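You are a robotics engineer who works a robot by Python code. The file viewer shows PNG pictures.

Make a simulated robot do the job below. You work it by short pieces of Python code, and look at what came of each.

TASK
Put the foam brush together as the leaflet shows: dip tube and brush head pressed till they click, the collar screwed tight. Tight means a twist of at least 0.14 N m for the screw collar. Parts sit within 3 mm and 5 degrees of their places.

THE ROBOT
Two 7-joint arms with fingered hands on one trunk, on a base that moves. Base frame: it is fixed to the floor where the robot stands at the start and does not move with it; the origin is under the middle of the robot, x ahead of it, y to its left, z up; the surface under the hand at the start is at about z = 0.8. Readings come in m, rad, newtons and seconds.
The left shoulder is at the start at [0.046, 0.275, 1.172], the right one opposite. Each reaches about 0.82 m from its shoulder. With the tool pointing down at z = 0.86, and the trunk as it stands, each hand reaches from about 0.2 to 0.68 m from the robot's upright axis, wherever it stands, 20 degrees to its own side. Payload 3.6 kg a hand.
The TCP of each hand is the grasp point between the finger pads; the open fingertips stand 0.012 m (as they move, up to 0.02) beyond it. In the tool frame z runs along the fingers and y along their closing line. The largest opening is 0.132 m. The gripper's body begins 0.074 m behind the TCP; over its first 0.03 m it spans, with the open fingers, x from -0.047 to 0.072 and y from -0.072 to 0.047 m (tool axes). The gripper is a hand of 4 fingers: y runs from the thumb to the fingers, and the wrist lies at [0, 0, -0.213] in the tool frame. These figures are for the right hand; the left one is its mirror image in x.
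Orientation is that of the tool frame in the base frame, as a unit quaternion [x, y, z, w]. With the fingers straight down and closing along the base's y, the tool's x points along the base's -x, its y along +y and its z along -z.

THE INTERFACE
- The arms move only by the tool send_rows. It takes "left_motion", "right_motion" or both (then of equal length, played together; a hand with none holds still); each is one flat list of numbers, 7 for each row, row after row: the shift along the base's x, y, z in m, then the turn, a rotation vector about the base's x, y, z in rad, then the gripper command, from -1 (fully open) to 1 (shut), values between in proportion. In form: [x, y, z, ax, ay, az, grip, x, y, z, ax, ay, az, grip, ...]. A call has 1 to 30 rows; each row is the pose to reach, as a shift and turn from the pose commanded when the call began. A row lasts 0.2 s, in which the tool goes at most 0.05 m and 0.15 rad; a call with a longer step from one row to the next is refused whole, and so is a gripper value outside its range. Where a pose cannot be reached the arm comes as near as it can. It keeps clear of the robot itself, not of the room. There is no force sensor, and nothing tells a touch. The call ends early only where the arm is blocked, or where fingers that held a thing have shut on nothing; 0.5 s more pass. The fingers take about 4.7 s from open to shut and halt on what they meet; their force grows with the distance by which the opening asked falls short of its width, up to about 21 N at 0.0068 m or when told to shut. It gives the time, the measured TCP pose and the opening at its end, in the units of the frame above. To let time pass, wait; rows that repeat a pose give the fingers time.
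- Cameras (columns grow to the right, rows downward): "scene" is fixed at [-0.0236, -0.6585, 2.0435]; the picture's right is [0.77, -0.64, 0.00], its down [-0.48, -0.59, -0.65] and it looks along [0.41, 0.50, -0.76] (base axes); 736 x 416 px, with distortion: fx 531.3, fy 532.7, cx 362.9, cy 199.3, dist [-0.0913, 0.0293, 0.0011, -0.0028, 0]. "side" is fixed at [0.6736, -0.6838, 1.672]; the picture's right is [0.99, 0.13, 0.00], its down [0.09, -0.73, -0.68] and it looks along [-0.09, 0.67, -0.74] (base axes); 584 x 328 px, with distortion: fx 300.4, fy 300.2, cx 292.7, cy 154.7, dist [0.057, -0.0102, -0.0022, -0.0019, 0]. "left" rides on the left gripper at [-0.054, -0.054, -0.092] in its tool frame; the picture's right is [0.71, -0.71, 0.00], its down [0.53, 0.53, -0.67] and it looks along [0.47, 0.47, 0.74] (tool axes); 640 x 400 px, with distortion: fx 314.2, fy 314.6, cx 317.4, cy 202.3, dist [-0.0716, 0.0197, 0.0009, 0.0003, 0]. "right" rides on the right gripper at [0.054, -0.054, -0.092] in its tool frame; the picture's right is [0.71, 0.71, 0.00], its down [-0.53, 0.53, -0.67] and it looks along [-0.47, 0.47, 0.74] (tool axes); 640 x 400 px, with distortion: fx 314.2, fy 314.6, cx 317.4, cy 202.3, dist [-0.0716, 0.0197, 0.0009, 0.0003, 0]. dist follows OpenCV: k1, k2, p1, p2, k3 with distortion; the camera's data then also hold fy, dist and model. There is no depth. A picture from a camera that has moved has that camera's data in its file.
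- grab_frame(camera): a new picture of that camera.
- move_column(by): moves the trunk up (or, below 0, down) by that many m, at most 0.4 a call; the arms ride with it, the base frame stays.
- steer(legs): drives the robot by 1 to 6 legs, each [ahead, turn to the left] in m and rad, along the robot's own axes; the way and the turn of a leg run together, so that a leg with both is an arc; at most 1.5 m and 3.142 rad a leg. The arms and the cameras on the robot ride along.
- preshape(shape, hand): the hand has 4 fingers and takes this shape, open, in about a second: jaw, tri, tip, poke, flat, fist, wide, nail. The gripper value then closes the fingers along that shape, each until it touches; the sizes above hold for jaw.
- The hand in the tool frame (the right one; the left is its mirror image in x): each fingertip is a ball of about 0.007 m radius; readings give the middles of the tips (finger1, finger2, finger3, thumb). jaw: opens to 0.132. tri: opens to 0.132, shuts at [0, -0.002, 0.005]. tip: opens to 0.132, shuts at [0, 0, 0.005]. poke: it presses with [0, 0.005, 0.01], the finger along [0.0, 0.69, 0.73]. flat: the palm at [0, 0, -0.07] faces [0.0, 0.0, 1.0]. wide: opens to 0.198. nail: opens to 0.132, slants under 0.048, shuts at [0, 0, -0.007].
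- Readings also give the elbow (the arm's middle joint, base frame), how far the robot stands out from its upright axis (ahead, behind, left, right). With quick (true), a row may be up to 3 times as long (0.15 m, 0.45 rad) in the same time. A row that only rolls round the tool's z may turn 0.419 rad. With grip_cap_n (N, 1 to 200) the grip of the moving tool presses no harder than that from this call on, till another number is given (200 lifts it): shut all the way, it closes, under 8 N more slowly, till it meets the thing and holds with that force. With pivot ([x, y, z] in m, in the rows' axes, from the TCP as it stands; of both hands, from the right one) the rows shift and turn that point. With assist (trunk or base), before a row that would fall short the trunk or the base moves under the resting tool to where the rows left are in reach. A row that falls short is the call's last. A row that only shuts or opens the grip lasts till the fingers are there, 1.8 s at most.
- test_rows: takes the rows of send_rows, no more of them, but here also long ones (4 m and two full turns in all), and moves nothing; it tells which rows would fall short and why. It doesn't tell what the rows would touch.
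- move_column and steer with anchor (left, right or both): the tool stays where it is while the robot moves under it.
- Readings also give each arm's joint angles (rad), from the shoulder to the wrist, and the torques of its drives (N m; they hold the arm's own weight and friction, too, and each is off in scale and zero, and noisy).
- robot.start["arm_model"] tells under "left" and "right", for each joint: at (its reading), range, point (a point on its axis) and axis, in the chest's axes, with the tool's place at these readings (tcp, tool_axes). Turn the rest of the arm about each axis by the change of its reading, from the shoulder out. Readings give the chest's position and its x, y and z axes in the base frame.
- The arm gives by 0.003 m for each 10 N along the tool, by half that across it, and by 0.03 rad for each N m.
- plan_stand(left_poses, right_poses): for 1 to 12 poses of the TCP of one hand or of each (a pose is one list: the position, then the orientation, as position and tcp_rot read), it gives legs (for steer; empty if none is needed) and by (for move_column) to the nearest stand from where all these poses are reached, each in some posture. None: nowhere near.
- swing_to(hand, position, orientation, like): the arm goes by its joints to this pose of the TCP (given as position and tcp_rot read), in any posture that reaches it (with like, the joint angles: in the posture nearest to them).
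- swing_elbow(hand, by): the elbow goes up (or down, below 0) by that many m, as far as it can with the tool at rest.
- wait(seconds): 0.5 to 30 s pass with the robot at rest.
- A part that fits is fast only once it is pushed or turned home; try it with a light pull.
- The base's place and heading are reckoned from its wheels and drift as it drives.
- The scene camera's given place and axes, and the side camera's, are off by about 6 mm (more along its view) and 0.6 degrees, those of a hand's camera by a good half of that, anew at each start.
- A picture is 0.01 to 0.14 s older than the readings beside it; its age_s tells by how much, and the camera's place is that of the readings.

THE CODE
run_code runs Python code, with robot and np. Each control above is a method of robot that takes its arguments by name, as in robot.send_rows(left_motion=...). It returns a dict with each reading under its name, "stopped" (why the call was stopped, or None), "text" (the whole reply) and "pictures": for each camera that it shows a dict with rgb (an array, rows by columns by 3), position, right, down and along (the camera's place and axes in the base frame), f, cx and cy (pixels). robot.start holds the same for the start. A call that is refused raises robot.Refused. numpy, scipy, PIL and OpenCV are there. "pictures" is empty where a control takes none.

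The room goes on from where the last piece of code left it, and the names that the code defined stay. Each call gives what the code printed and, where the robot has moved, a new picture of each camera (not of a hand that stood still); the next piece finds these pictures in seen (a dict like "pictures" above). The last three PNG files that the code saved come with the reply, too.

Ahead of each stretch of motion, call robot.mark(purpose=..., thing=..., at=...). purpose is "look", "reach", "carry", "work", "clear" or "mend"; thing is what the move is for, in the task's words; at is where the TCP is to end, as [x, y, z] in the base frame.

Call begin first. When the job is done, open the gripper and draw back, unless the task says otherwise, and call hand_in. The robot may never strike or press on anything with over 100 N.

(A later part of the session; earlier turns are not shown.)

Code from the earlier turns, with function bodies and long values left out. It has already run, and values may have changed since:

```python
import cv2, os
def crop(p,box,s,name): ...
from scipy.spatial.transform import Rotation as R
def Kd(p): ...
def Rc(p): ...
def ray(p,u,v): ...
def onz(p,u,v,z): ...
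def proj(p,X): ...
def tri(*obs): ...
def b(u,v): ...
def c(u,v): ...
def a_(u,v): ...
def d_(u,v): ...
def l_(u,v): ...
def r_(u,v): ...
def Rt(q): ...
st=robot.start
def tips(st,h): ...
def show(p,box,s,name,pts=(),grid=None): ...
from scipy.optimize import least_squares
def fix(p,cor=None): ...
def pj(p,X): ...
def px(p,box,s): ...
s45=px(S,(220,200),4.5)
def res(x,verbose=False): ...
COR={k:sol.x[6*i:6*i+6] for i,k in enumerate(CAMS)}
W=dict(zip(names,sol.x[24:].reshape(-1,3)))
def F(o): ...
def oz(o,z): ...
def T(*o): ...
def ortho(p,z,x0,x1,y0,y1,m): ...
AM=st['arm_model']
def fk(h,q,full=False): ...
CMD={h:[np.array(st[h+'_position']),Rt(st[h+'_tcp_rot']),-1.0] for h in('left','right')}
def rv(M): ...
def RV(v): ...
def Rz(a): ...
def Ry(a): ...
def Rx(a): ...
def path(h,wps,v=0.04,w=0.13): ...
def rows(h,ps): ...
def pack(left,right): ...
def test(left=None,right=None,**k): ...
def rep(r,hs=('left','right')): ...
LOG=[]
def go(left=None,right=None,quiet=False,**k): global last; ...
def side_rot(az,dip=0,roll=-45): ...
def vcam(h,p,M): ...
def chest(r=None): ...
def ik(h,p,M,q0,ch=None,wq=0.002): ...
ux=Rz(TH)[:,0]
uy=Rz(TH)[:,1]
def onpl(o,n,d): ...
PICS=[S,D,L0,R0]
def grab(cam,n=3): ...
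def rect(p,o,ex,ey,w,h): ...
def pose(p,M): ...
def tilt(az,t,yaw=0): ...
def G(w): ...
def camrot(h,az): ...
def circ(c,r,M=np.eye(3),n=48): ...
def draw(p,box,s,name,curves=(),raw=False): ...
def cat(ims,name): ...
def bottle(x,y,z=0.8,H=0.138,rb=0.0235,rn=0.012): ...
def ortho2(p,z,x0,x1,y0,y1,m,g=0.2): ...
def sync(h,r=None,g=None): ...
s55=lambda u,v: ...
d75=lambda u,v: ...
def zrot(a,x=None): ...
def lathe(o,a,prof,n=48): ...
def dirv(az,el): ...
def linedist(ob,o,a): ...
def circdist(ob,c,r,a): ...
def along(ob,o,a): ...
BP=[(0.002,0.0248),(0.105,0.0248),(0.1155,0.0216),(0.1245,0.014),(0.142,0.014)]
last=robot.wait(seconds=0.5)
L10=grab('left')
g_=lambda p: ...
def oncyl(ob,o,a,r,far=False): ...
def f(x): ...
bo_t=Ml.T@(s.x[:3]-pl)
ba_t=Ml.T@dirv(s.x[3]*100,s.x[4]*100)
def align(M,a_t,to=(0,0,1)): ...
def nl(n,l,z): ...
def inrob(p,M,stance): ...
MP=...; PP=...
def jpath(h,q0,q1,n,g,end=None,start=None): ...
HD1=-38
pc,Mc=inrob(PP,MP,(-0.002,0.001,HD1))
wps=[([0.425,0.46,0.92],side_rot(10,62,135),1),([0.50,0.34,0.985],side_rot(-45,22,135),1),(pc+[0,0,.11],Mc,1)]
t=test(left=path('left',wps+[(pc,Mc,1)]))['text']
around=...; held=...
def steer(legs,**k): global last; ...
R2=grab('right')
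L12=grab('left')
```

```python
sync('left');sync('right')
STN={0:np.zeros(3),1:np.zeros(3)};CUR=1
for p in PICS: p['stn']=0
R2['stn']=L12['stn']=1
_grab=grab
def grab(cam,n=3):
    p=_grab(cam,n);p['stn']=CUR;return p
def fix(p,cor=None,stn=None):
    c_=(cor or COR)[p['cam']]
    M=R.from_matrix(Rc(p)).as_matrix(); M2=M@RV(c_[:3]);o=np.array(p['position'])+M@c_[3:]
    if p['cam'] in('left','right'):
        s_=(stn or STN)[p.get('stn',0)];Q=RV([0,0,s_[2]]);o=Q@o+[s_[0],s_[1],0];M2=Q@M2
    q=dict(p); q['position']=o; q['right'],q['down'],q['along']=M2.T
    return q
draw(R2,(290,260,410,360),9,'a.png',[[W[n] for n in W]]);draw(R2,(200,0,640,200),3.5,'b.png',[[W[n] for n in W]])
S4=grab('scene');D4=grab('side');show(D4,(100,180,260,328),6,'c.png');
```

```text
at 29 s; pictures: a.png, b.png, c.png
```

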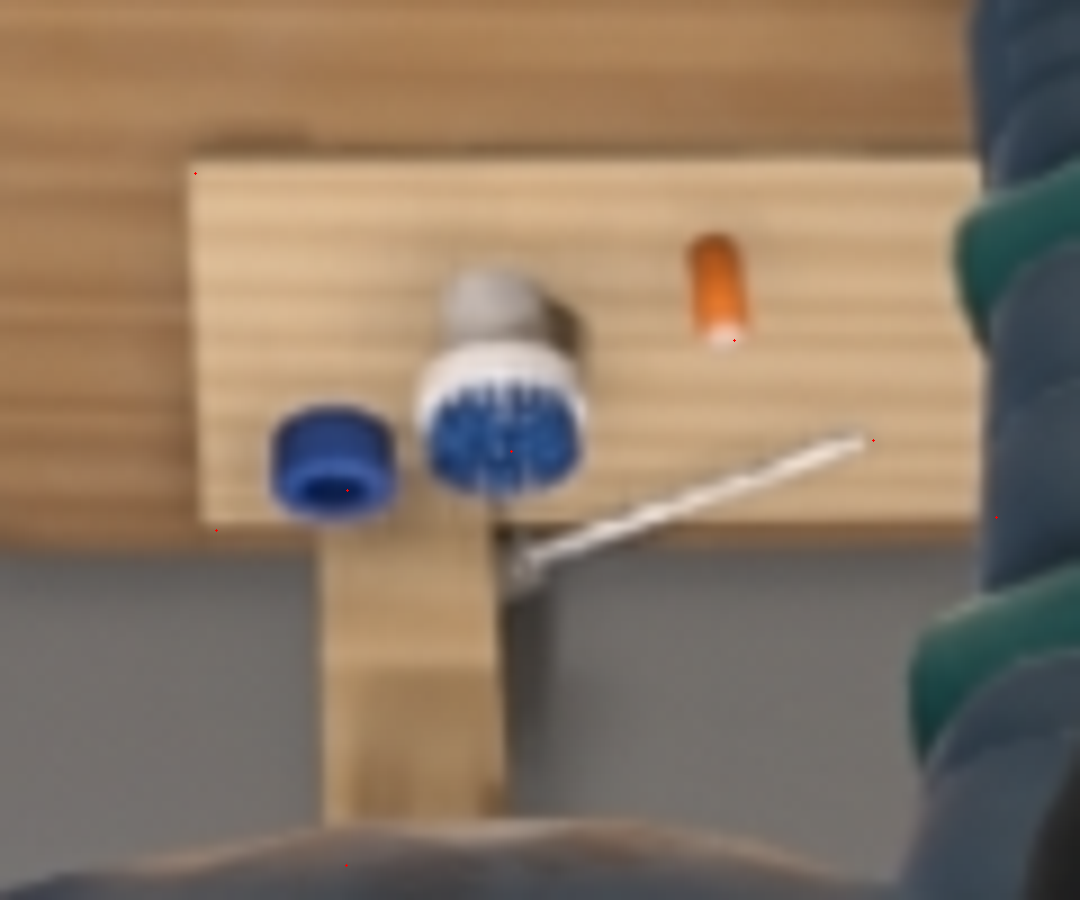

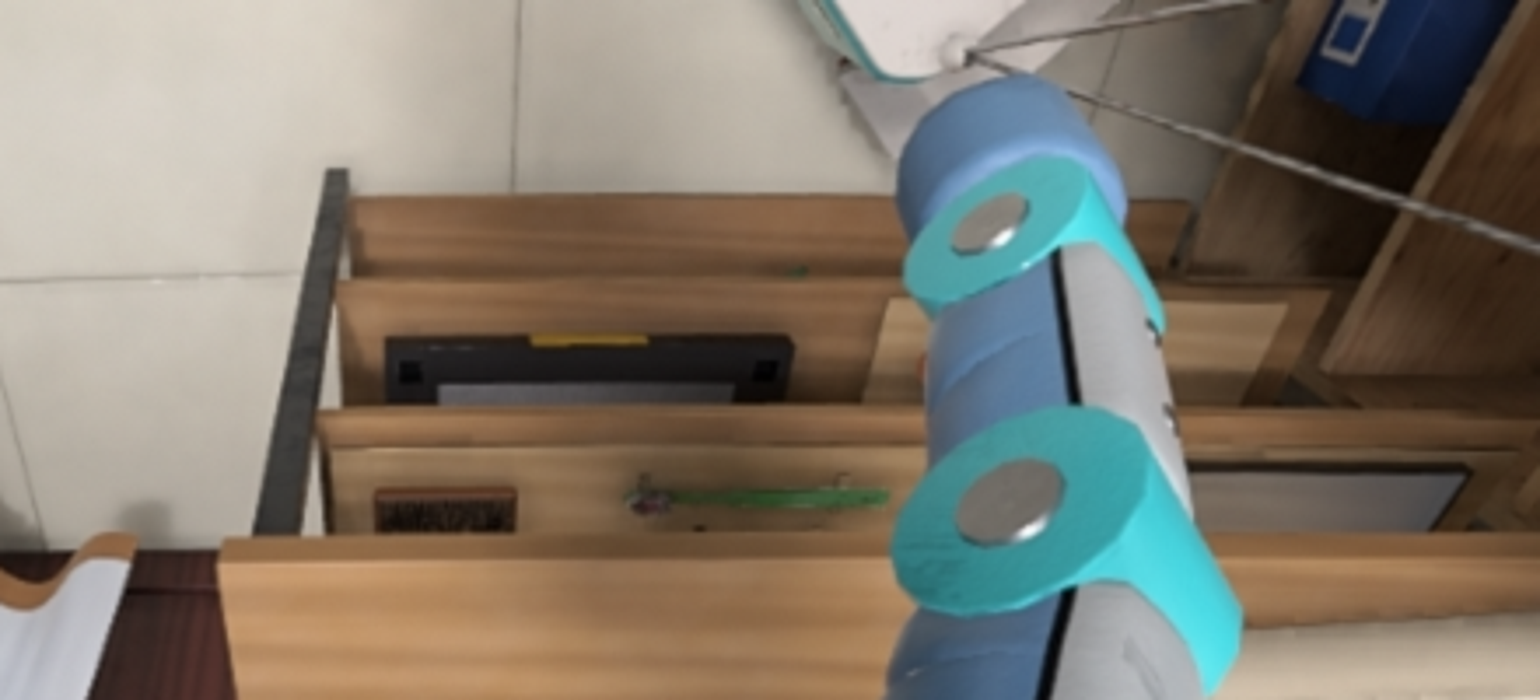

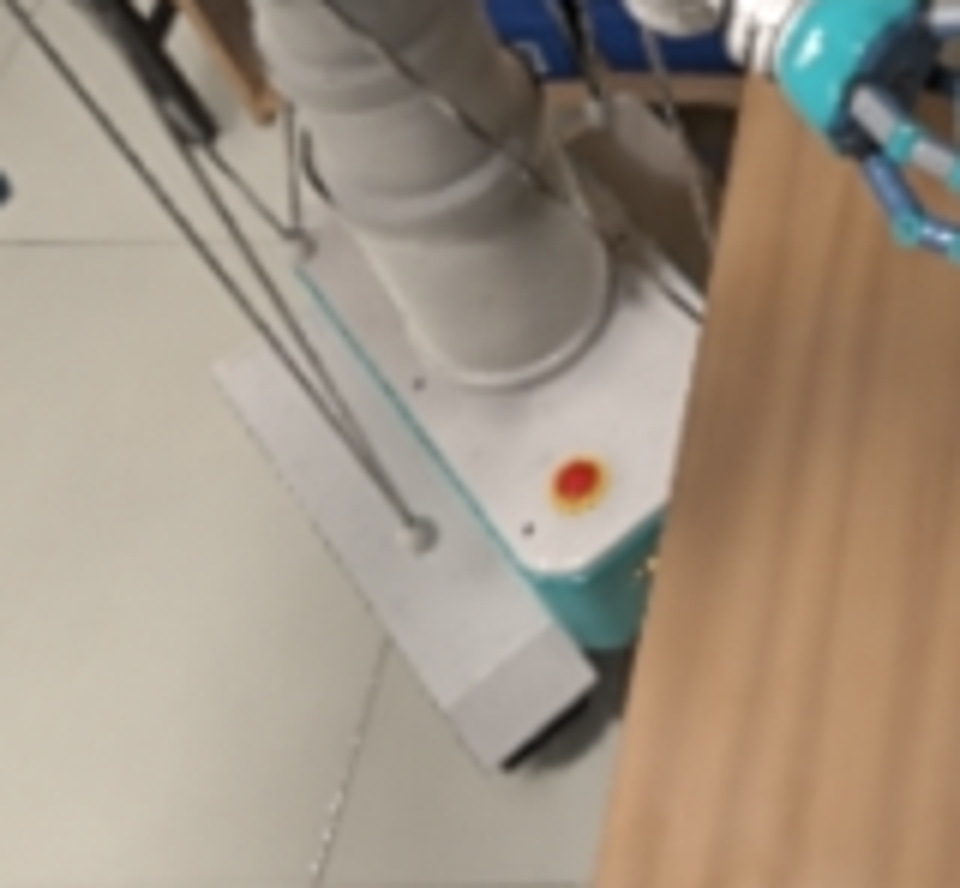

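```python
r2=px(R2,(200,0),3.5);d4=px(D4,(100,180),6)
def NL(p): return np.array([ux@p,uy@p,p[2]])
def edge(o1,o2):
    A=[];B=[]
    for ob in(o1,o2):
        o,r=ray(*F(ob));n_=np.array([-r[2],ux@r]);A.append(n_);B.append(n_@[ux@o,o[2]])
    return np.linalg.solve(A,B)
print('lowest',edge(r2(600,200),s45(715,920)),'mid',edge(r2(600,284),s45(235,380)),'leg',NL(oz(r2(336,168),0)),'table',NL(oz(r2(220,563),0.8)))
x,y,h=last['robot x, y, heading']
for z in(0.08,0.1): print([ (RV([0,0,-h])@(oz(d4(*uv),z)-[x,y,0])).round(3) for uv in((497,770),(213,372),(597,680))])
print('estop',RV([0,0,-h])@(oz(d4(577,480),0.2246)-[x,y,0]))
cat([ortho2(R2,0,-0.2,1.1,-1.6,0.6,0.002)],'a.png')
print(NL(CMD['left'][0]),held())
q=np.array(last['left_joint angles']);print(ik('left',PP,MP,q))
```

```text
lowest [0.3792 0.1221] mid [0.4123 0.252 ] leg [ 0.379 -0.555  0.   ] table [ 0.3308 -0.565   0.8   ]
[array([ 0.253, -0.218,  0.08 ]), array([-0.242, -0.228,  0.08 ]), array([ 0.25 , -0.125,  0.08 ])]
[array([ 0.262, -0.217,  0.1  ]), array([-0.227, -0.227,  0.1  ]), array([ 0.259, -0.125,  0.1  ])]
estop [ 0.1668 -0.055   0.2246]
[ 0.5161 -0.3157  0.9688] (array([ 0.5493, -0.2376,  0.909 ]), array([ 0.0027, -0.0052,  1.    ]))
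(array([ 1.0328,  0.3097, -1.5338,  1.4061, -0.4175, -1.6034, -0.4402]), np.float64(1.8469276114520905e-05), array([[ 0.1732,  0.1772,  1.1493],
       [ 0.2274,  0.2174,  1.1582],
       [ 0.2987,  0.1802,  1.1103],
       [ 0.448 ,  0.0709,  0.9908],
       [ 0.4314, -0.0126,  0.9451],
       [ 0.3434, -0.1736,  0.8765],
       [ 0.3932, -0.1967,  0.8722]]))
at 29 s; pictures: a.png
```

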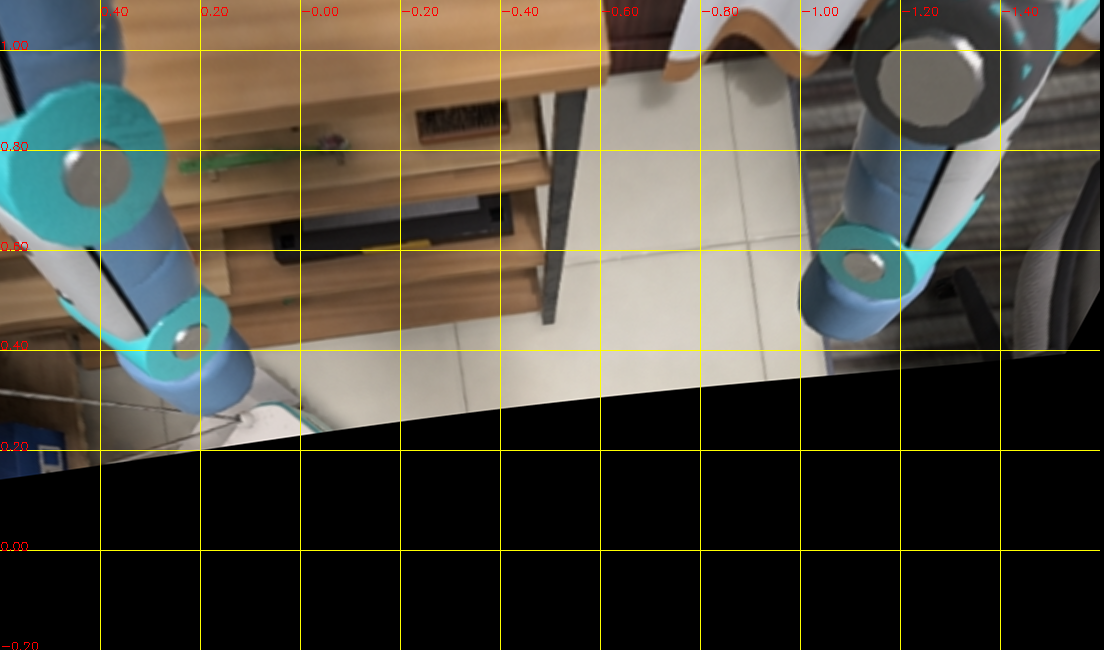

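```python
rim=np.array([nl(n,l,0.867) for n in np.linspace(0.36,0.73,38) for l in(-0.145,0.2)]+[nl(0.36,l,0.867) for l in np.linspace(-0.145,0.2,35)])
def segd(Pts,a,b_):
    t=np.clip((Pts-a)@(b_-a)/((b_-a)@(b_-a)),0,1);return np.linalg.norm(Pts-a-t[:,None]*(b_-a),axis=1).min()
for n_,l_2,az in [(0.49,-0.33,-25),(0.47,-0.36,-20),(0.47,-0.37,-22),(0.46,-0.36,-22),(0.48,-0.38,-22)]:
    M=align(side_rot(az,0,135),ba_t);p=nl(n_,l_2,0.8)-M@bo_t
    q=np.array(last['left_joint angles'])
    for pp_,MM,g in path('left',[(p,M,1)]): q,e,pp=ik('left',pp_,MM,q)
    print(n_,l_2,az,q.round(2),round(e,4),'forearm axis to rim',round(segd(rim,pp[4],pp[5]),3),pp[3],pp[5],test(left=path('left',[(p,M,1)]))['text'][:60])
```

```text
0.49 -0.33 -25 [ 1.03  0.31 -1.53  1.41 -0.42 -1.6  -0.44] 0.0 forearm axis to rim 0.04 [0.4479 0.0711 0.9905] [ 0.3434 -0.1736  0.8765] every row is in reach
left fingertips at the last pose, as n
0.47 -0.36 -20 [ 1.06  0.13 -1.5   1.18 -0.38 -1.63 -0.45] 0.0 forearm axis to rim 0.057 [0.4107 0.0291 0.9875] [ 0.321  -0.2227  0.8765] every row is in reach
left fingertips at the last pose, as n
0.47 -0.37 -22 [ 1.07  0.13 -1.5   1.16 -0.38 -1.58 -0.44] 0.0 forearm axis to rim 0.059 [0.41   0.0266 0.9896] [ 0.3249 -0.2259  0.8765] every row is in reach
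left fingertips at the last pose, as n
0.46 -0.36 -22 [ 1.06  0.14 -1.51  1.22 -0.39 -1.63 -0.45] 0.0 forearm axis to rim 0.056 [0.4123 0.0314 0.9867] [ 0.3136 -0.2174  0.8765] every row is in reach
left fingertips at the last pose, as n
0.48 -0.38 -22 [ 1.08  0.11 -1.49  1.09 -0.37 -1.53 -0.43] 0.0 forearm axis to rim 0.063 [0.4069 0.0212 0.9925] [ 0.3361 -0.2344  0.8765] every row is in reach
left fingertips at the last pose, as n
at 29 s; pictures: scene, side
```

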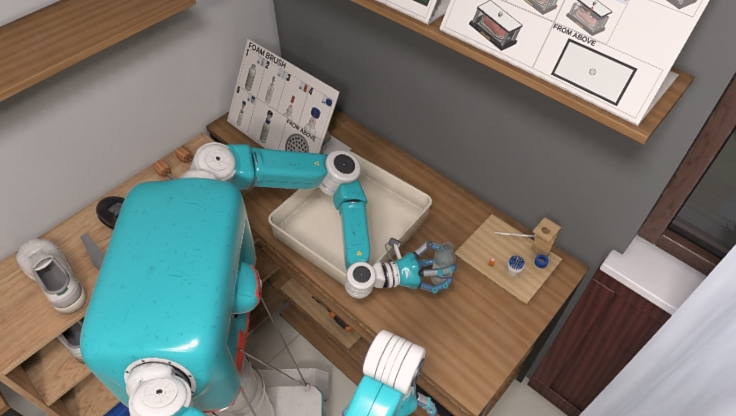

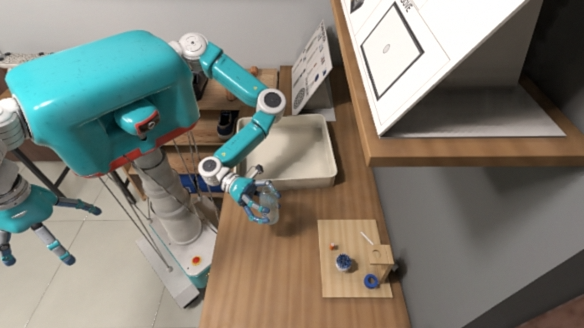

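```python
MP=align(side_rot(-22,0,135),ba_t);PP=nl(0.48,-0.38,0.8)-MP@bo_t
robot.mark(purpose='carry',thing='bottle',at=PP.tolist())
go(left=path('left',[(PP+[0,0,0.04],MP,1,-3),(PP+[0,0,0.012],MP,1,-2),(PP+[0,0,0.001],MP,1,-3)]))
print(held())
L13=grab('left');D5=grab('side');S5=grab('scene');R3=grab('right')
Bm=lathe(*held(),BP);X=CMD['left'][0]
cat([draw(R3,around(R3,X,60,70),4,None,Bm),draw(S5,around(S5,X,28,32),9,None,Bm),draw(D5,around(D5,X,25,28),10,None,Bm)],'a.png')
print('shift',cv2.phaseCorrelate(g_(L12),g_(L13)))
```

```text
t 31.4 stopped None
left [ 0.5326 -0.3137  0.8614] err [-0.0004  0.0002  0.0006] rot err [-0.0012 -0.0034  0.0015] w 0.0618
  q [1.077, 0.119, -1.48, 1.112, -0.389, -1.539, -0.45] tau [13.11, 1.4, 4.3, 2.38, -0.05, 0.28, 0.05] elbow [0.4091, 0.0206, 0.9901]
  tips [[-0.0366, 0.0003, 0.0045], [0.0004, 0.0363, 0.0052], [0.0351, -0.0003, 0.0039], [-0.0002, -0.037, 0.0052]]
base [0.0206, 0.0283, -0.669] chest [0.0249, 0.0208, 1.1485] [0.023, -0.0182, 0.9996] [-0.425, 0.251]
(array([ 0.5275, -0.3103,  0.8016]), array([-0.0034,  0.0011,  1.    ]))
shift ((0.21419159546894662, 0.10447651587016082), 0.5406509366447543)
at 31 s; pictures: scene, left, side, a.png
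```

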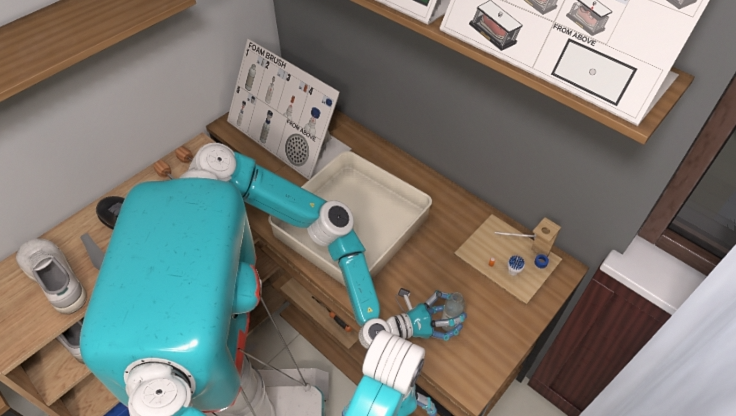

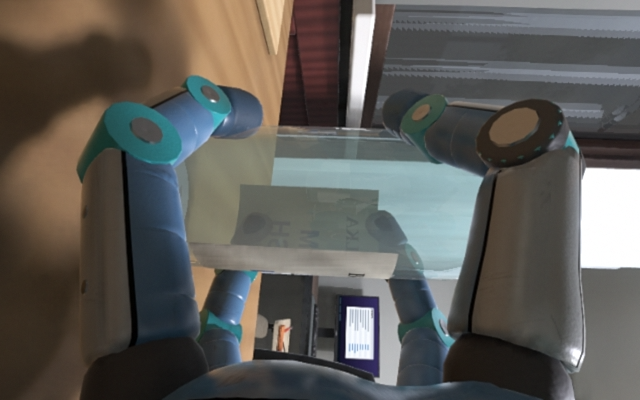

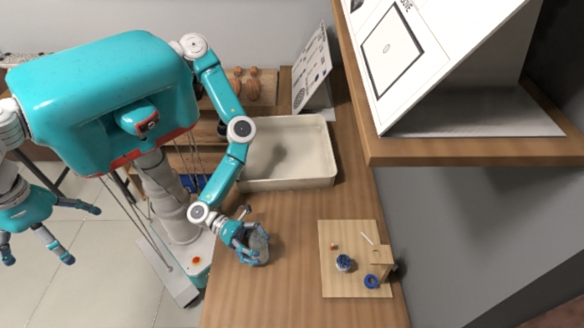

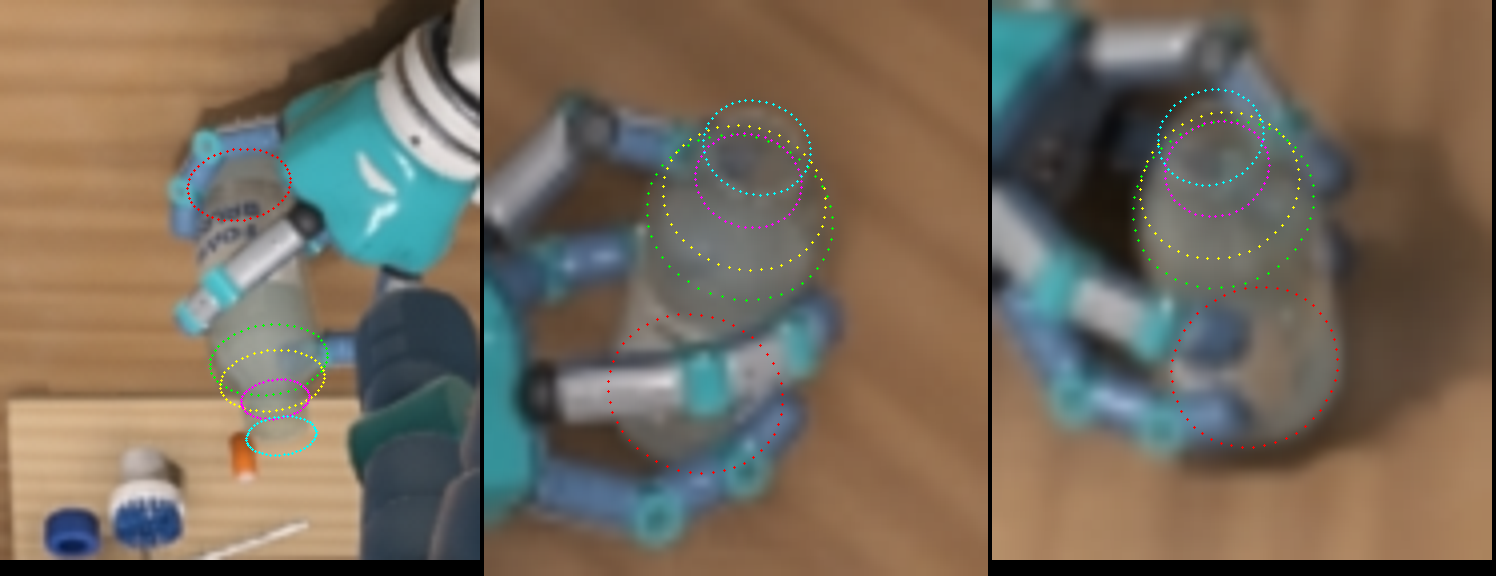

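```python
def jax(h,q):
    m=AM[h];Rm=np.eye(3);ax=[]
    for i in range(7):
        a=np.array(m['axis'][i]);a/=np.linalg.norm(a);ax.append(Rm@a);Rm=Rm@RV(a*(q[i]-m['at'][i]))
    return np.array(ax)
def greg(h,r):
    q=np.array(r[h+'_joint angles']);p,M,ps=fk(h,q,True);ax=jax(h,q);up=chest(r)[1].T@[0,0,1.]
    cols=[]
    for X,k in((ps[2],2),(ps[3],3),(ps[5],4),(p-0.13*M[:,2],6)):
        cols.append([ax[i]@np.cross(X-ps[i],up) if i<k else 0 for i in range(7)])
    Cm=chest(r)[1]
    J=np.array([np.r_[Cm@np.cross(ax[i],p-ps[i]),Cm@ax[i]] for i in range(7)])
    return np.array(cols).T,J
free=[st]+[LOG[i] for i in (0,1,3,4,6,7,8)]
A=np.vstack([greg('left',r)[0] for r in free]);y=np.concatenate([r['left_joint torques'] for r in free])
mw=np.linalg.lstsq(A,y,rcond=None)[0];print(mw/9.81)
for r in [st]+LOG:
    Gm,J=greg('left',r);e=np.array(r['left_joint torques'])-Gm@mw;print(r['t'],e.round(2),'Fz',round(-(J[:,2]@e)/(J[:,2]@J[:,2]),1))
```

```text
[2.3085 1.6061 0.7819 1.3043]
0.0 [ 0.36 -0.42  0.2   0.87  0.05  0.09  0.09] Fz -0.2
2.9 [-0.39  0.32  0.09  1.13  0.38  0.18  0.14] Fz 0.7
6.0 [-0.28 -0.68  0.3   0.36  0.08  0.12  0.05] Fz 0.5
9.2 [-0.14 -0.77  0.48  0.55  0.05  0.11  0.09] Fz 0.1
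10.8 [-0.46 -0.58  0.15  0.76  0.05  0.05  0.08] Fz 1.1
15.5 [-0.87 -1.15  0.06  0.29  0.08  0.14  0.06] Fz 2.0
18.9 [-0.11 -1.59  0.3   0.43  0.08  0.16  0.09] Fz 1.1
20.5 [ 0.35 -1.    0.51  0.69  0.15  0.24  0.1 ] Fz -0.2
26.4 [1.12 0.52 0.78 0.36 0.55 0.25 0.04] Fz -1.8
29.3 [0.47 0.38 0.31 0.   0.5  0.14 0.07] Fz -0.6
31.4 [-1.68  0.76 -0.53  0.49  0.94  0.65  0.05] Fz 3.1
at 31 s; pictures: none, as the robot has not moved
```

```python
p0=CMD['left'][0].copy()
ps=path('left',[(p0-[0,0,0.0005],None,G(0.092),-1),(None,None,None,-1),(p0-0.03*MP[:,2]+[0,0,0.045],None,None,-3),(p0-0.05*MP[:,2]+[0,0,0.13],None,None,-3),([0.56,-0.20,1.04],side_rot(-20,35,145),G(0.07)),([0.68,-0.03,1.02],camrot('left',112),G(0.045))])
q=np.array(last['left_joint angles'])
for i,(p,M,g) in enumerate(ps):
    q,e,pp=ik('left',p,M,q)
    if i%3==0 or i==len(ps)-1: print(q.round(2),round(e,4),'elbow',pp[3],'wrist',pp[5],round(segd(rim,pp[4],pp[5]),3))
t=test(left=ps)['text'];print(len(ps),t)
if t.startswith('every'):
    robot.mark(purpose='clear',thing='bottle',at=[0.68,-0.03,1.02])
    go(left=ps);L14=grab('left');R4=grab('right');S6=grab('scene');D6=grab('side')
    X=nl(.48,-.38,.87)
    cat([draw(R4,around(R4,X,40,60),6,None,Bm),draw(S6,around(S6,X,25,32),9,None,Bm),draw(D6,around(D6,X,25,28),10,None,Bm)],'a.png')
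```

```text
[ 1.07  0.11 -1.48  1.09 -0.39 -1.53 -0.44] 0.0 elbow [0.4062 0.0223 0.9908] wrist [ 0.3362 -0.2345  0.877 ] 0.062
[ 1.1   0.16 -1.46  1.27 -0.37 -1.64 -0.52] 0.0 elbow [0.4203 0.0277 1.0005] wrist [ 0.3177 -0.227   0.9089] 0.081
[ 1.18  0.23 -1.39  1.53 -0.31 -1.8  -0.66] 0.0 elbow [0.4413 0.0277 1.0299] wrist [ 0.2961 -0.2183  0.9826] 0.133
[ 1.18  0.39 -1.17  1.78 -0.08 -1.88 -0.76] 0.0 elbow [0.4759 0.0601 1.0497] wrist [ 0.325  -0.1858  1.0739] 0.19
[ 1.13  0.55 -0.83  1.91  0.28 -1.92 -0.85] 0.0 elbow [0.5038 0.1079 1.0593] wrist [ 0.3962 -0.1404  1.1622] 0.24
[ 1.09  0.64 -0.61  1.82  0.59 -2.   -0.83] 0.0 elbow [0.516  0.1391 1.0651] wrist [ 0.4761 -0.112   1.2036] 0.268
[ 1.11  0.78 -0.53  1.61  0.94 -2.   -0.79] 0.0 elbow [0.5308 0.1757 1.0922] wrist [ 0.5732 -0.0761  1.2286] 0.309
[ 1.17  0.89 -0.56  1.26  1.22 -2.   -0.86] 0.0 elbow [0.5382 0.1971 1.1228] wrist [ 0.6801 -0.03    1.2329] 0.324
22 every row is in reach
left fingertips at the last pose, as now bent (base frame): [[0.647, -0.016, 1.015], [0.666, -0.064, 1.015], [0.712, -0.043, 1.016], [0.695, 0.004, 1.015]]
t 37.3 stopped None
left [ 0.6795 -0.0297  1.0206] err [-0.0005  0.0003  0.0006] rot err [-0.0012  0.0043 -0.0036] w 0.0442
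  q [1.255, 0.99, -0.78, 1.265, 1.408, -1.874, -0.824] tau [15.37, 5.36, 6.38, 1.53, 0.01, 0.08, 0.12] elbow [0.5404, 0.2113, 1.1529]
  tips [[-0.0288, -0.0001, 0.0051], [0.0, 0.0291, 0.0043], [0.0291, -0.0001, 0.0043], [0.0004, -0.0286, 0.0053]]
base [0.0206, 0.0283, -0.669] chest [0.0247, 0.0212, 1.1499] [0.023, -0.0183, 0.9996] [-0.425, 0.251]
at 37 s; pictures: scene, left, side, a.png
```

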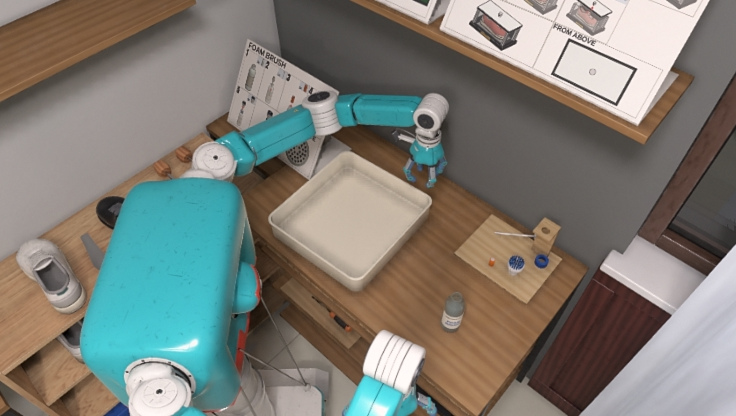

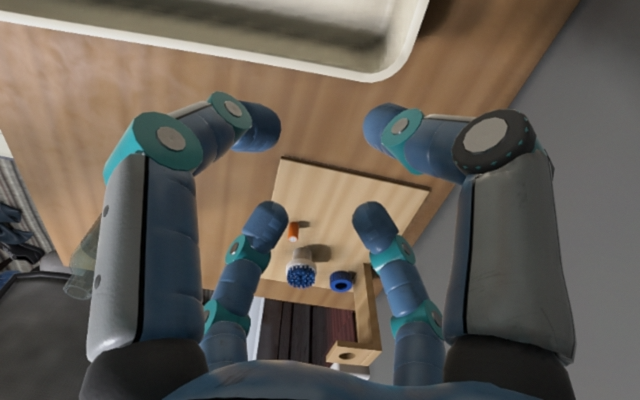

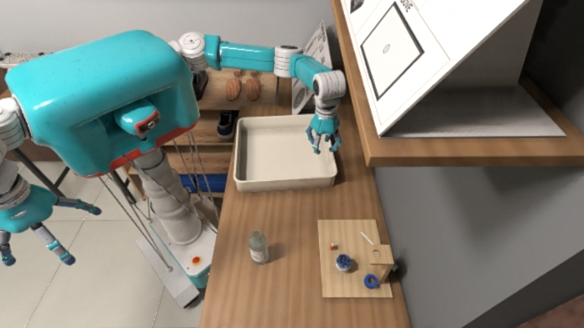

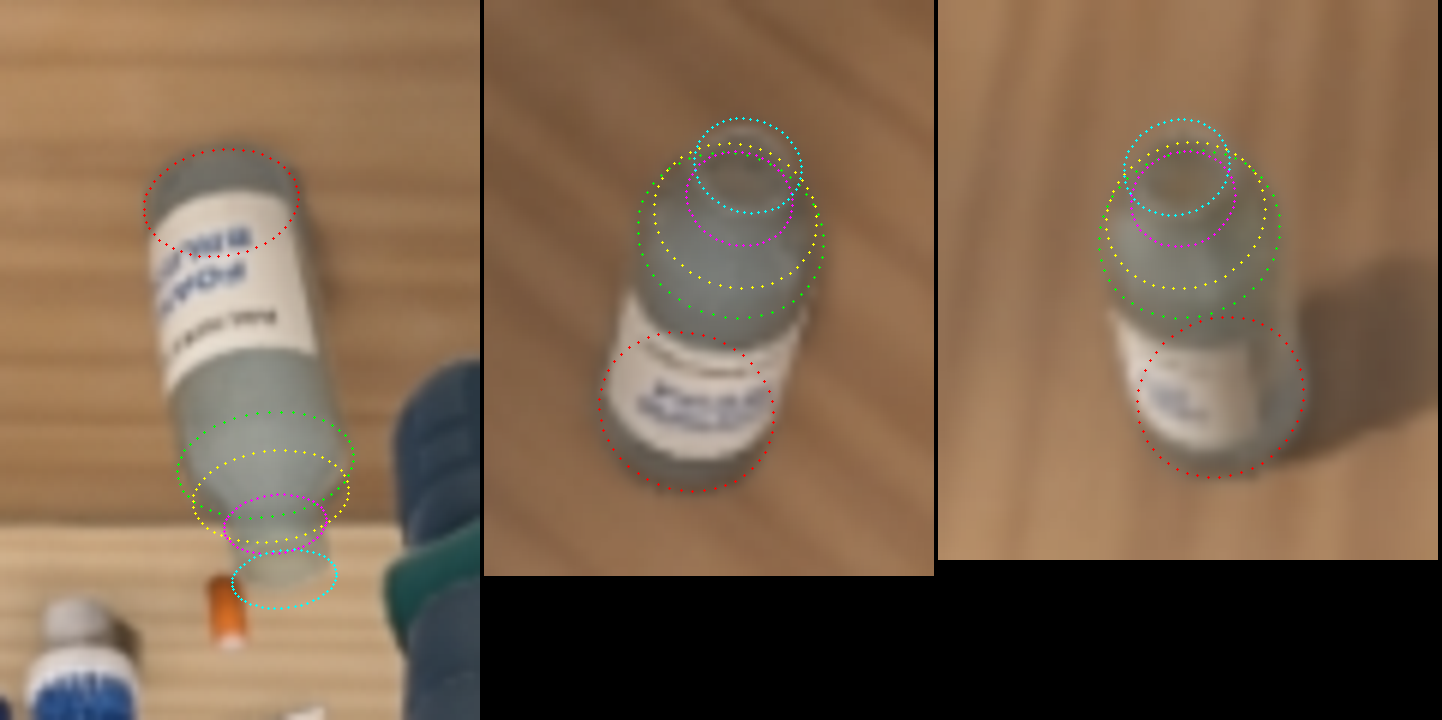

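```python
BOT=np.array([0.5275,-0.3103,0.8])
robot.mark(purpose='reach',thing='dip tube',at=[0.855,-0.221,0.817])
steer([[0.0,float(np.radians(-92+38.3))],[0.22,0.0]])
CUR=2;STN[2]=np.zeros(3);sync('left');sync('right')
print(NL(np.array([*last['robot x, y, heading'][:2],0])))
R5=grab('right');L15=grab('left')
```

```text
t 42.0 stopped None
left [ 0.398  -0.7543  1.02  ] err [-0.0004  0.0026  0.    ] rot err [ 0.0025  0.0031 -0.0016] w 0.0439
  q [1.255, 0.986, -0.778, 1.269, 1.403, -1.876, -0.819] tau [16.4, 5.38, 5.95, 1.14, 0.02, 0.14, 0.09] elbow [0.5115, -0.4957, 1.1511]
  tips [[-0.0288, -0.0001, 0.0051], [0.0, 0.0291, 0.0043], [0.0291, -0.0001, 0.0043], [0.0001, -0.0286, 0.0054]]
right [-0.2388 -0.606   1.1336] err [-0.001   0.0018 -0.0004] rot err [-0.0005 -0.002   0.0047] w 0.132
  q [1.452, 1.133, -0.768, 1.803, -1.314, 2.014, 2.635] tau [12.66, 3.32, 5.39, -0.5, -0.06, -0.01, -0.06] elbow [-0.4449, -0.4505, 1.2144]
  tips [[0.072, 0.0003, 0.0047], [-0.0003, 0.0716, 0.0056], [-0.072, -0.0005, 0.0049], [-0.0004, -0.0727, 0.0046]]
base [0.0532, -0.1921, -1.603] chest [0.0497, -0.1978, 1.1486] [-0.0012, -0.0294, 0.9996] [-0.426, 0.25]
[ 0.0263 -0.1976  0.    ]
at 42 s; pictures: scene, right, left, side
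```

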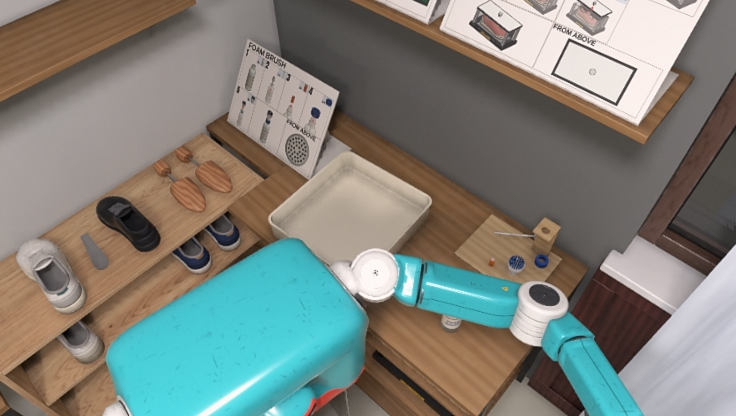

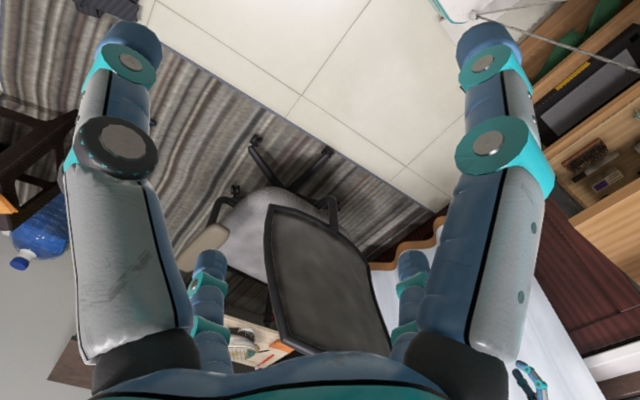

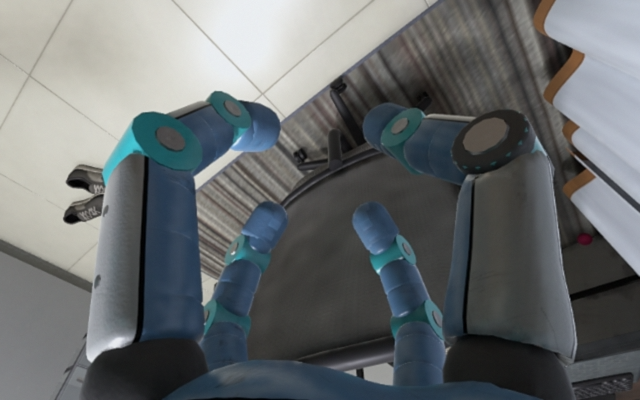

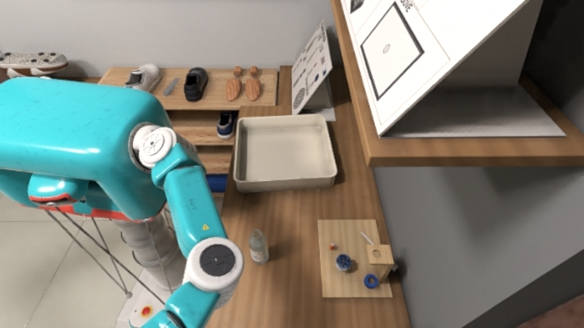

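```python
def sim(h,ps,every=3):
    q=np.array(last[h+'_joint angles'])
    for i,(p,M,g) in enumerate(ps):
        q,e,pp=ik(h,p,M,q)
        if i%every==0 or i==len(ps)-1: print(q.round(2),round(e,4),'elbow',pp[3].round(3),'wrist',pp[5].round(3))
    return q
MT=camrot('left',132)
wps=[([0.62,-0.61,1.02],camrot('left',82),G(0.045)),([0.76,-0.40,1.015],camrot('left',108),None),([0.82,-0.21,0.985],MT,None),([0.835,-0.20,0.91],MT,None,0.03)]
ps=path('left',wps);sim('left',ps)
t=test(left=path('left',wps+[([0.86,-0.227,0.815],MT,None)]))['text'];print(len(ps),t)
if t.startswith('every'):
    go(left=ps);L16=grab('left')
    draw(L16,(0,0,640,400),2.4,'a.png',[[W[n] for n in W]])
```

```text
[ 1.19  1.08 -0.74  1.35  1.44 -1.87 -0.78] 0.0 elbow [ 0.536 -0.478  1.151] wrist [ 0.43  -0.734  1.233]
[ 0.98  1.37 -0.64  1.5   1.55 -1.82 -0.73] 0.0 elbow [ 0.599 -0.401  1.163] wrist [ 0.525 -0.672  1.233]
[ 0.73  1.66 -0.58  1.51  1.7  -1.68 -0.8 ] 0.0 elbow [ 0.628 -0.323  1.199] wrist [ 0.62  -0.61   1.233]
[ 0.53  2.07 -0.8   1.61  2.05 -1.32 -0.88] 0.0 elbow [ 0.612 -0.245  1.289] wrist [ 0.68  -0.52   1.231]
[ 0.55  2.29 -1.15  1.6   2.28 -1.15 -1.05] 0.0 elbow [ 0.587 -0.206  1.33 ] wrist [ 0.74  -0.43   1.229]
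[ 0.6   2.39 -1.48  1.57  2.43 -1.05 -1.18] 0.0 elbow [ 0.572 -0.179  1.343] wrist [ 0.78  -0.337  1.218]
[ 0.68  2.43 -1.8   1.48  2.57 -0.99 -1.3 ] 0.0 elbow [ 0.569 -0.158  1.339] wrist [ 0.81  -0.242  1.203]
[ 0.8   2.31 -2.08  1.37  2.69 -0.89 -1.4 ] 0.0 elbow [ 0.592 -0.163  1.308] wrist [ 0.83  -0.203  1.148]
[ 0.85  2.25 -2.19  1.33  2.75 -0.85 -1.45] 0.0 elbow [ 0.602 -0.172  1.293] wrist [ 0.835 -0.2    1.123]
23 left hand would fall short: row 26 (row 26: joint 2, 3 at its end (1 is at the shoulder); short by 0.009 m and 0.0 rad; another posture of the arm reaches the last pose; with assist the robot looks for a place from which the rows are in reach)
left fingertips at the last pose, as now bent (base frame): [[0.832, -0.225, 0.809], [0.859, -0.256, 0.809], [0.89, -0.228, 0.809], [0.862, -0.198, 0.808]]
at 42 s; pictures: scene, side
```

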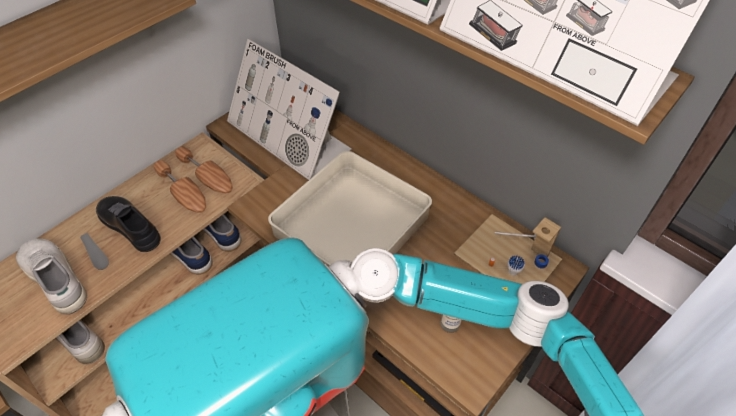

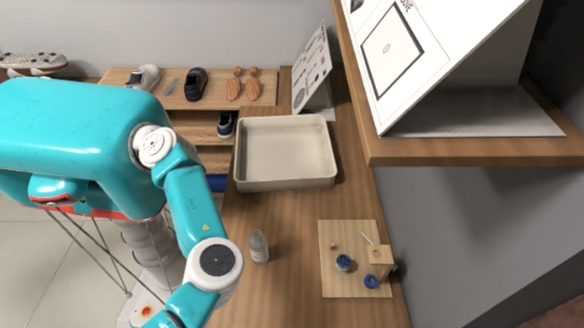

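```python
def manifold(h,p,M,q0,ch=None,vals=np.arange(-2.4,2.5,0.4)):
    c0,Cm=ch or chest();pl=Cm.T@(np.array(p)-c0);Ml=Cm.T@M;rg=np.array(AM[h]['range']);out=[]
    for q3 in vals:
        def f(q):
            a,B=fk(h,q);return np.r_[a-pl,0.2*rv(B@Ml.T),q[2]-q3]
        g0=np.array(q0,float);g0[2]=q3
        s=least_squares(f,np.clip(g0,rg[:,0]+.02,rg[:,1]-.02),bounds=(rg[:,0],rg[:,1]),max_nfev=60)
        if np.linalg.norm(s.fun)<0.002: print(s.x.round(2),'elbow',(c0+Cm@fk(h,s.x,True)[2][3]).round(3));out.append(s.x)
    return out
MT5=RV(-uy*np.radians(5))@MT
manifold('left',[0.858,-0.224,0.815],MT5,[0.3,1.6,-1,1.0,2.0,-1.4,-1]);
for name,wps in [('wide',[([0.68,-0.65,1.0],camrot('left',82),None),([0.80,-0.43,0.99],camrot('left',108),None),([0.83,-0.22,0.97],MT5,None)]),
 ('low',[([0.62,-0.68,0.98],camrot('left',82),None),([0.82,-0.50,0.985],camrot('left',108),None),([0.84,-0.22,0.975],MT5,None)])]:
    ps=path('left',wps+[([0.84,-0.205,0.91],MT5,None),([0.858,-0.224,0.815],MT5,None)]);print(name,test(left=ps)['text'].split('\n')[0]);sim('left',ps,6)
```

```text
[-0.82  1.04  0.8   1.22  1.26 -1.38 -0.95] elbow [ 0.598 -0.073  1.071]
[-0.42  0.81  1.2   1.23  0.66 -1.75 -1.2 ] elbow [ 0.574 -0.125  0.975]
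[-0.01  0.74  1.6   1.24  0.01 -1.89 -1.61] elbow [ 0.564 -0.223  0.939]
[ 0.39  0.83  2.    1.23 -0.65 -1.76 -2.03] elbow [ 0.572 -0.323  0.972]
[ 0.79  1.08  2.4   1.21 -1.27 -1.38 -2.29] elbow [ 0.597 -0.378  1.067]
wide left hand would fall short: row 26 (row 26: joint 3, 5 at its end (1 is at the shoulder); short by 0.021 m and 0.0 rad; another posture of the arm reaches the last pose; with assist the robot looks for a place from which the rows are in reach)
[ 1.2   1.07 -0.75  1.3   1.42 -1.87 -0.82] 0.0 elbow [ 0.532 -0.481  1.151] wrist [ 0.434 -0.742  1.23 ]
[ 0.91  1.45 -0.65  1.19  1.52 -1.74 -1.  ] 0.0 elbow [ 0.61  -0.38   1.168] wrist [ 0.645 -0.663  1.215]
[ 0.4   2.03 -0.86  1.32  2.14 -1.28 -1.06] 0.0 elbow [ 0.618 -0.253  1.274] wrist [ 0.766 -0.493  1.206]
[ 0.43  2.35 -1.59  1.49  2.64 -0.88 -1.3 ] 0.0 elbow [ 0.579 -0.197  1.339] wrist [ 0.808 -0.291  1.189]
[ 1.01  2.08 -2.44  1.29  2.85 -0.64 -1.48] 0.0001 elbow [ 0.623 -0.203  1.257] wrist [ 0.834 -0.22   1.059]
[ 1.09  2.01 -2.56  1.29  2.85 -0.54 -1.43] 0.0129 elbow [ 0.629 -0.221  1.243] wrist [ 0.827 -0.236  1.032]
low every row is in reach
[ 1.19  1.07 -0.76  1.3   1.42 -1.86 -0.81] 0.0 elbow [ 0.533 -0.481  1.149] wrist [ 0.436 -0.742  1.226]
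[ 0.83  1.47 -0.64  1.23  1.54 -1.68 -0.88] 0.0 elbow [ 0.615 -0.369  1.162] wrist [ 0.649 -0.654  1.194]
[ 0.38  1.81 -0.65  0.96  1.95 -1.47 -1.08] 0.0 elbow [ 0.634 -0.279  1.217] wrist [ 0.82  -0.5    1.198]
[ 0.33  2.31 -1.55  1.41  2.74 -0.89 -1.34] 0.0 elbow [ 0.584 -0.212  1.335] wrist [ 0.821 -0.291  1.19 ]
[ 1.01  2.08 -2.44  1.29  2.85 -0.64 -1.48] 0.0001 elbow [ 0.623 -0.203  1.257] wrist [ 0.834 -0.22   1.059]
[ 1.09  2.01 -2.56  1.29  2.85 -0.54 -1.43] 0.0129 elbow [ 0.629 -0.221  1.243] wrist [ 0.827 -0.236  1.032]
at 42 s; pictures: scene, side
```

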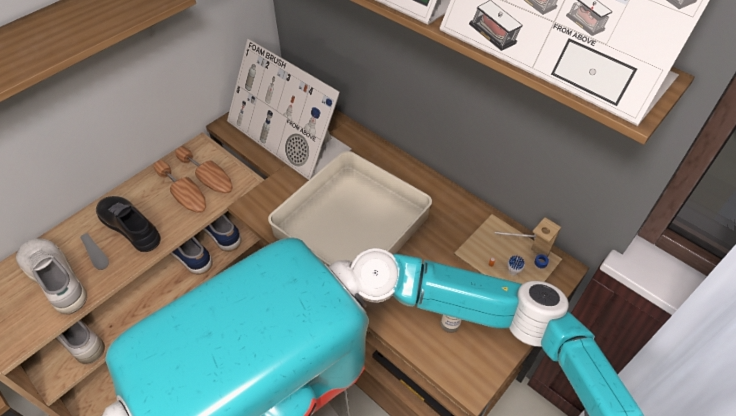

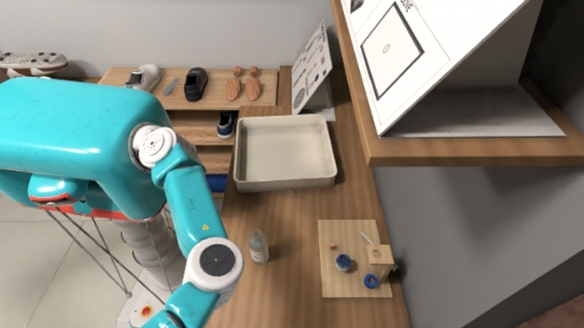

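```python
x,y,h=last['robot x, y, heading']
def after_turn(hd,c_=(0.051,0.019)):
    x,y,h=last['robot x, y, heading'];c_=np.array([*c_,0]);tc=np.array([x,y,0])+RV([0,0,h])@c_;o=tc-Rz(hd)@c_;return (o[0],o[1],hd)
for hd in (-72,-66,-60):
    s_=after_turn(hd);print(s_)
    wps=[(*inrob(p,M,s_),None) for p,M in [([0.77,-0.42,1.0],camrot('left',110)),([0.83,-0.22,0.975],MT5),([0.84,-0.205,0.91],MT5),([0.858,-0.224,0.815],MT5)]]
    ps=path('left',wps);print(hd,test(left=ps)['text'].split('\n')[0]);sim('left',ps,8)
```

```text
(np.float64(0.03671810463336107), np.float64(-0.20105276143208434), -72)
-72 every row is in reach
[ 1.2   1.06 -0.75  1.3   1.42 -1.87 -0.8 ] 0.0 elbow [ 0.532 -0.482  1.151] wrist [ 0.432 -0.741  1.23 ]
[ 0.74  1.59 -0.61  1.24  1.62 -1.65 -0.83] 0.0 elbow [ 0.626 -0.336  1.182] wrist [ 0.686 -0.618  1.209]
[ 0.3   1.85 -0.98  1.23  2.07 -0.99 -0.92] 0.0 elbow [ 0.635 -0.267  1.219] wrist [ 0.793 -0.473  1.09 ]
[ 0.35  1.65 -1.    1.05  1.97 -0.98 -0.93] 0.0 elbow [ 0.639 -0.289  1.161] wrist [ 0.8   -0.489  1.027]
(np.float64(0.032447112664016085), np.float64(-0.20482249874868072), -66)
-66 every row is in reach
[ 1.21  1.05 -0.76  1.27  1.41 -1.86 -0.82] 0.0 elbow [ 0.529 -0.484  1.151] wrist [ 0.436 -0.747  1.23 ]
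[ 0.77  1.56 -0.64  1.2   1.57 -1.63 -0.81] 0.0 elbow [ 0.624 -0.345  1.176] wrist [ 0.685 -0.627  1.2  ]
[ 0.47  1.45 -0.78  0.93  1.66 -1.18 -0.92] 0.0 elbow [ 0.628 -0.328  1.117] wrist [ 0.77  -0.564  1.027]
(np.float64(0.028593562484186964), np.float64(-0.2090180252770068), -60)
-60 every row is in reach
[ 1.23  1.02 -0.77  1.21  1.39 -1.86 -0.85] 0.0 elbow [ 0.521 -0.491  1.152] wrist [ 0.433 -0.756  1.229]
[ 0.9   1.43 -0.69  1.1   1.46 -1.66 -0.84] 0.0 elbow [ 0.609 -0.383  1.162] wrist [ 0.665 -0.665  1.196]
[ 0.69  1.26 -0.75  0.75  1.45 -1.29 -0.98] 0.0 elbow [ 0.599 -0.386  1.09 ] wrist [ 0.733 -0.635  1.027]
at 42 s; pictures: scene, side
```

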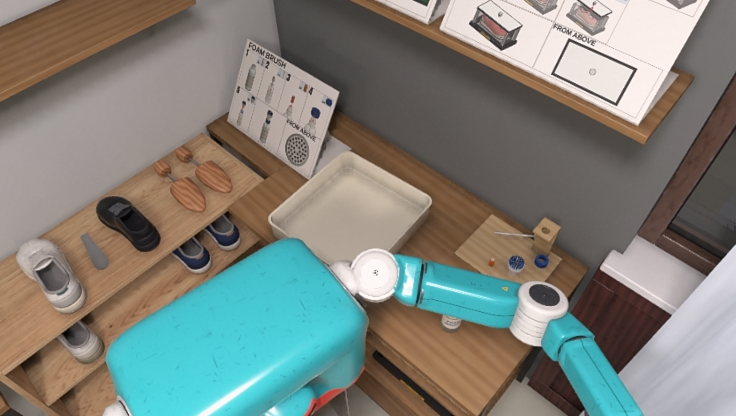

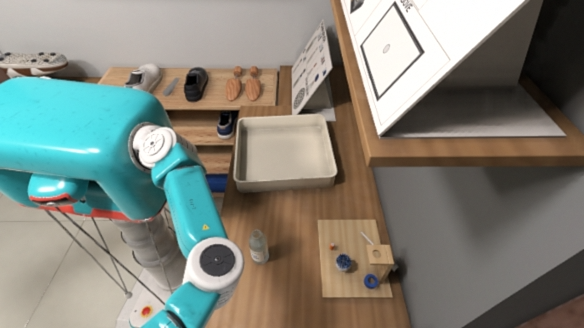

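```python
robot.mark(purpose='reach',thing='dip tube',at=[0.855,-0.221,0.817])
steer([[0.0,float(np.radians(24))]])
CUR=3;STN[3]=np.zeros(3);sync('left');sync('right')
print(NL(np.array([*last['robot x, y, heading'][:2],0])))
wps=[([0.76,-0.41,1.005],camrot('left',110),G(0.045)),([0.81,-0.21,0.98],MT5,None),([0.825,-0.195,0.91],MT5,None,0.03)]
ps=path('left',wps)
t=test(left=path('left',wps+[([0.858,-0.224,0.815],MT5,None)]))['text'];print(len(ps),t)
if t.startswith('every') and not last['stopped']:
    go(left=ps);L16=grab('left')
    draw(L16,(0,0,640,400),2.4,'a.png',[[W[n] for n in W]])
```

```text
t 44.2 stopped None
left [ 0.5797 -0.5654  1.0182] err [ 0.0052 -0.0002 -0.0018] rot err [-0.0001 -0.0021 -0.0004] w 0.0439
  q [1.255, 0.988, -0.778, 1.269, 1.403, -1.876, -0.82] tau [16.07, 5.44, 6.1, 1.12, 0.06, 0.14, 0.06] elbow [0.5787, -0.2875, 1.1518]
  tips [[-0.0288, -0.0001, 0.0051], [0.0, 0.0291, 0.0043], [0.0291, -0.0001, 0.0043], [0.0001, -0.0286, 0.0054]]
right [-0.0628 -0.6898  1.1343] err [ 0.0047 -0.001   0.0007] rot err [ 0.0026  0.0002 -0.0009] w 0.1321
  q [1.452, 1.133, -0.768, 1.805, -1.314, 2.012, 2.639] tau [12.6, 3.4, 5.25, -0.76, -0.11, 0.03, -0.1] elbow [-0.3156, -0.6311, 1.2188]
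  tips [[0.072, 0.0003, 0.0047], [-0.0003, 0.0716, 0.0056], [-0.072, -0.0005, 0.0049], [-0.0004, -0.0727, 0.0046]]
base [0.0308, -0.1919, -1.184] chest [0.0333, -0.2007, 1.1489] [0.0113, -0.0272, 0.9996] [-0.426, 0.25]
[ 0.0041 -0.1943  0.    ]
15 every row is in reach
left fingertips at the last pose, as now bent (base frame): [[0.829, -0.223, 0.808], [0.857, -0.254, 0.811], [0.887, -0.226, 0.814], [0.86, -0.196, 0.81]]
t 47.7 stopped None
left [ 0.8235 -0.1955  0.9105] err [-0.0015 -0.0005  0.0005] rot err [-0.0022 -0.0018 -0.0018] w 0.0439
  q [0.335, 1.873, -0.846, 1.337, 1.953, -1.096, -0.819] tau [5.15, 12.35, 5.37, -1.53, -0.01, 0.21, 0.12] elbow [0.5964, -0.0291, 1.2285]
  tips [[-0.0288, -0.0001, 0.0051], [0.0, 0.0291, 0.0043], [0.0291, -0.0001, 0.0043], [0.0001, -0.0286, 0.0054]]
base [0.0309, -0.1919, -1.185] chest [0.0346, -0.1997, 1.1493] [0.0108, -0.0267, 0.9996] [-0.426, 0.25]
at 48 s; pictures: scene, right, left, side, a.png
```

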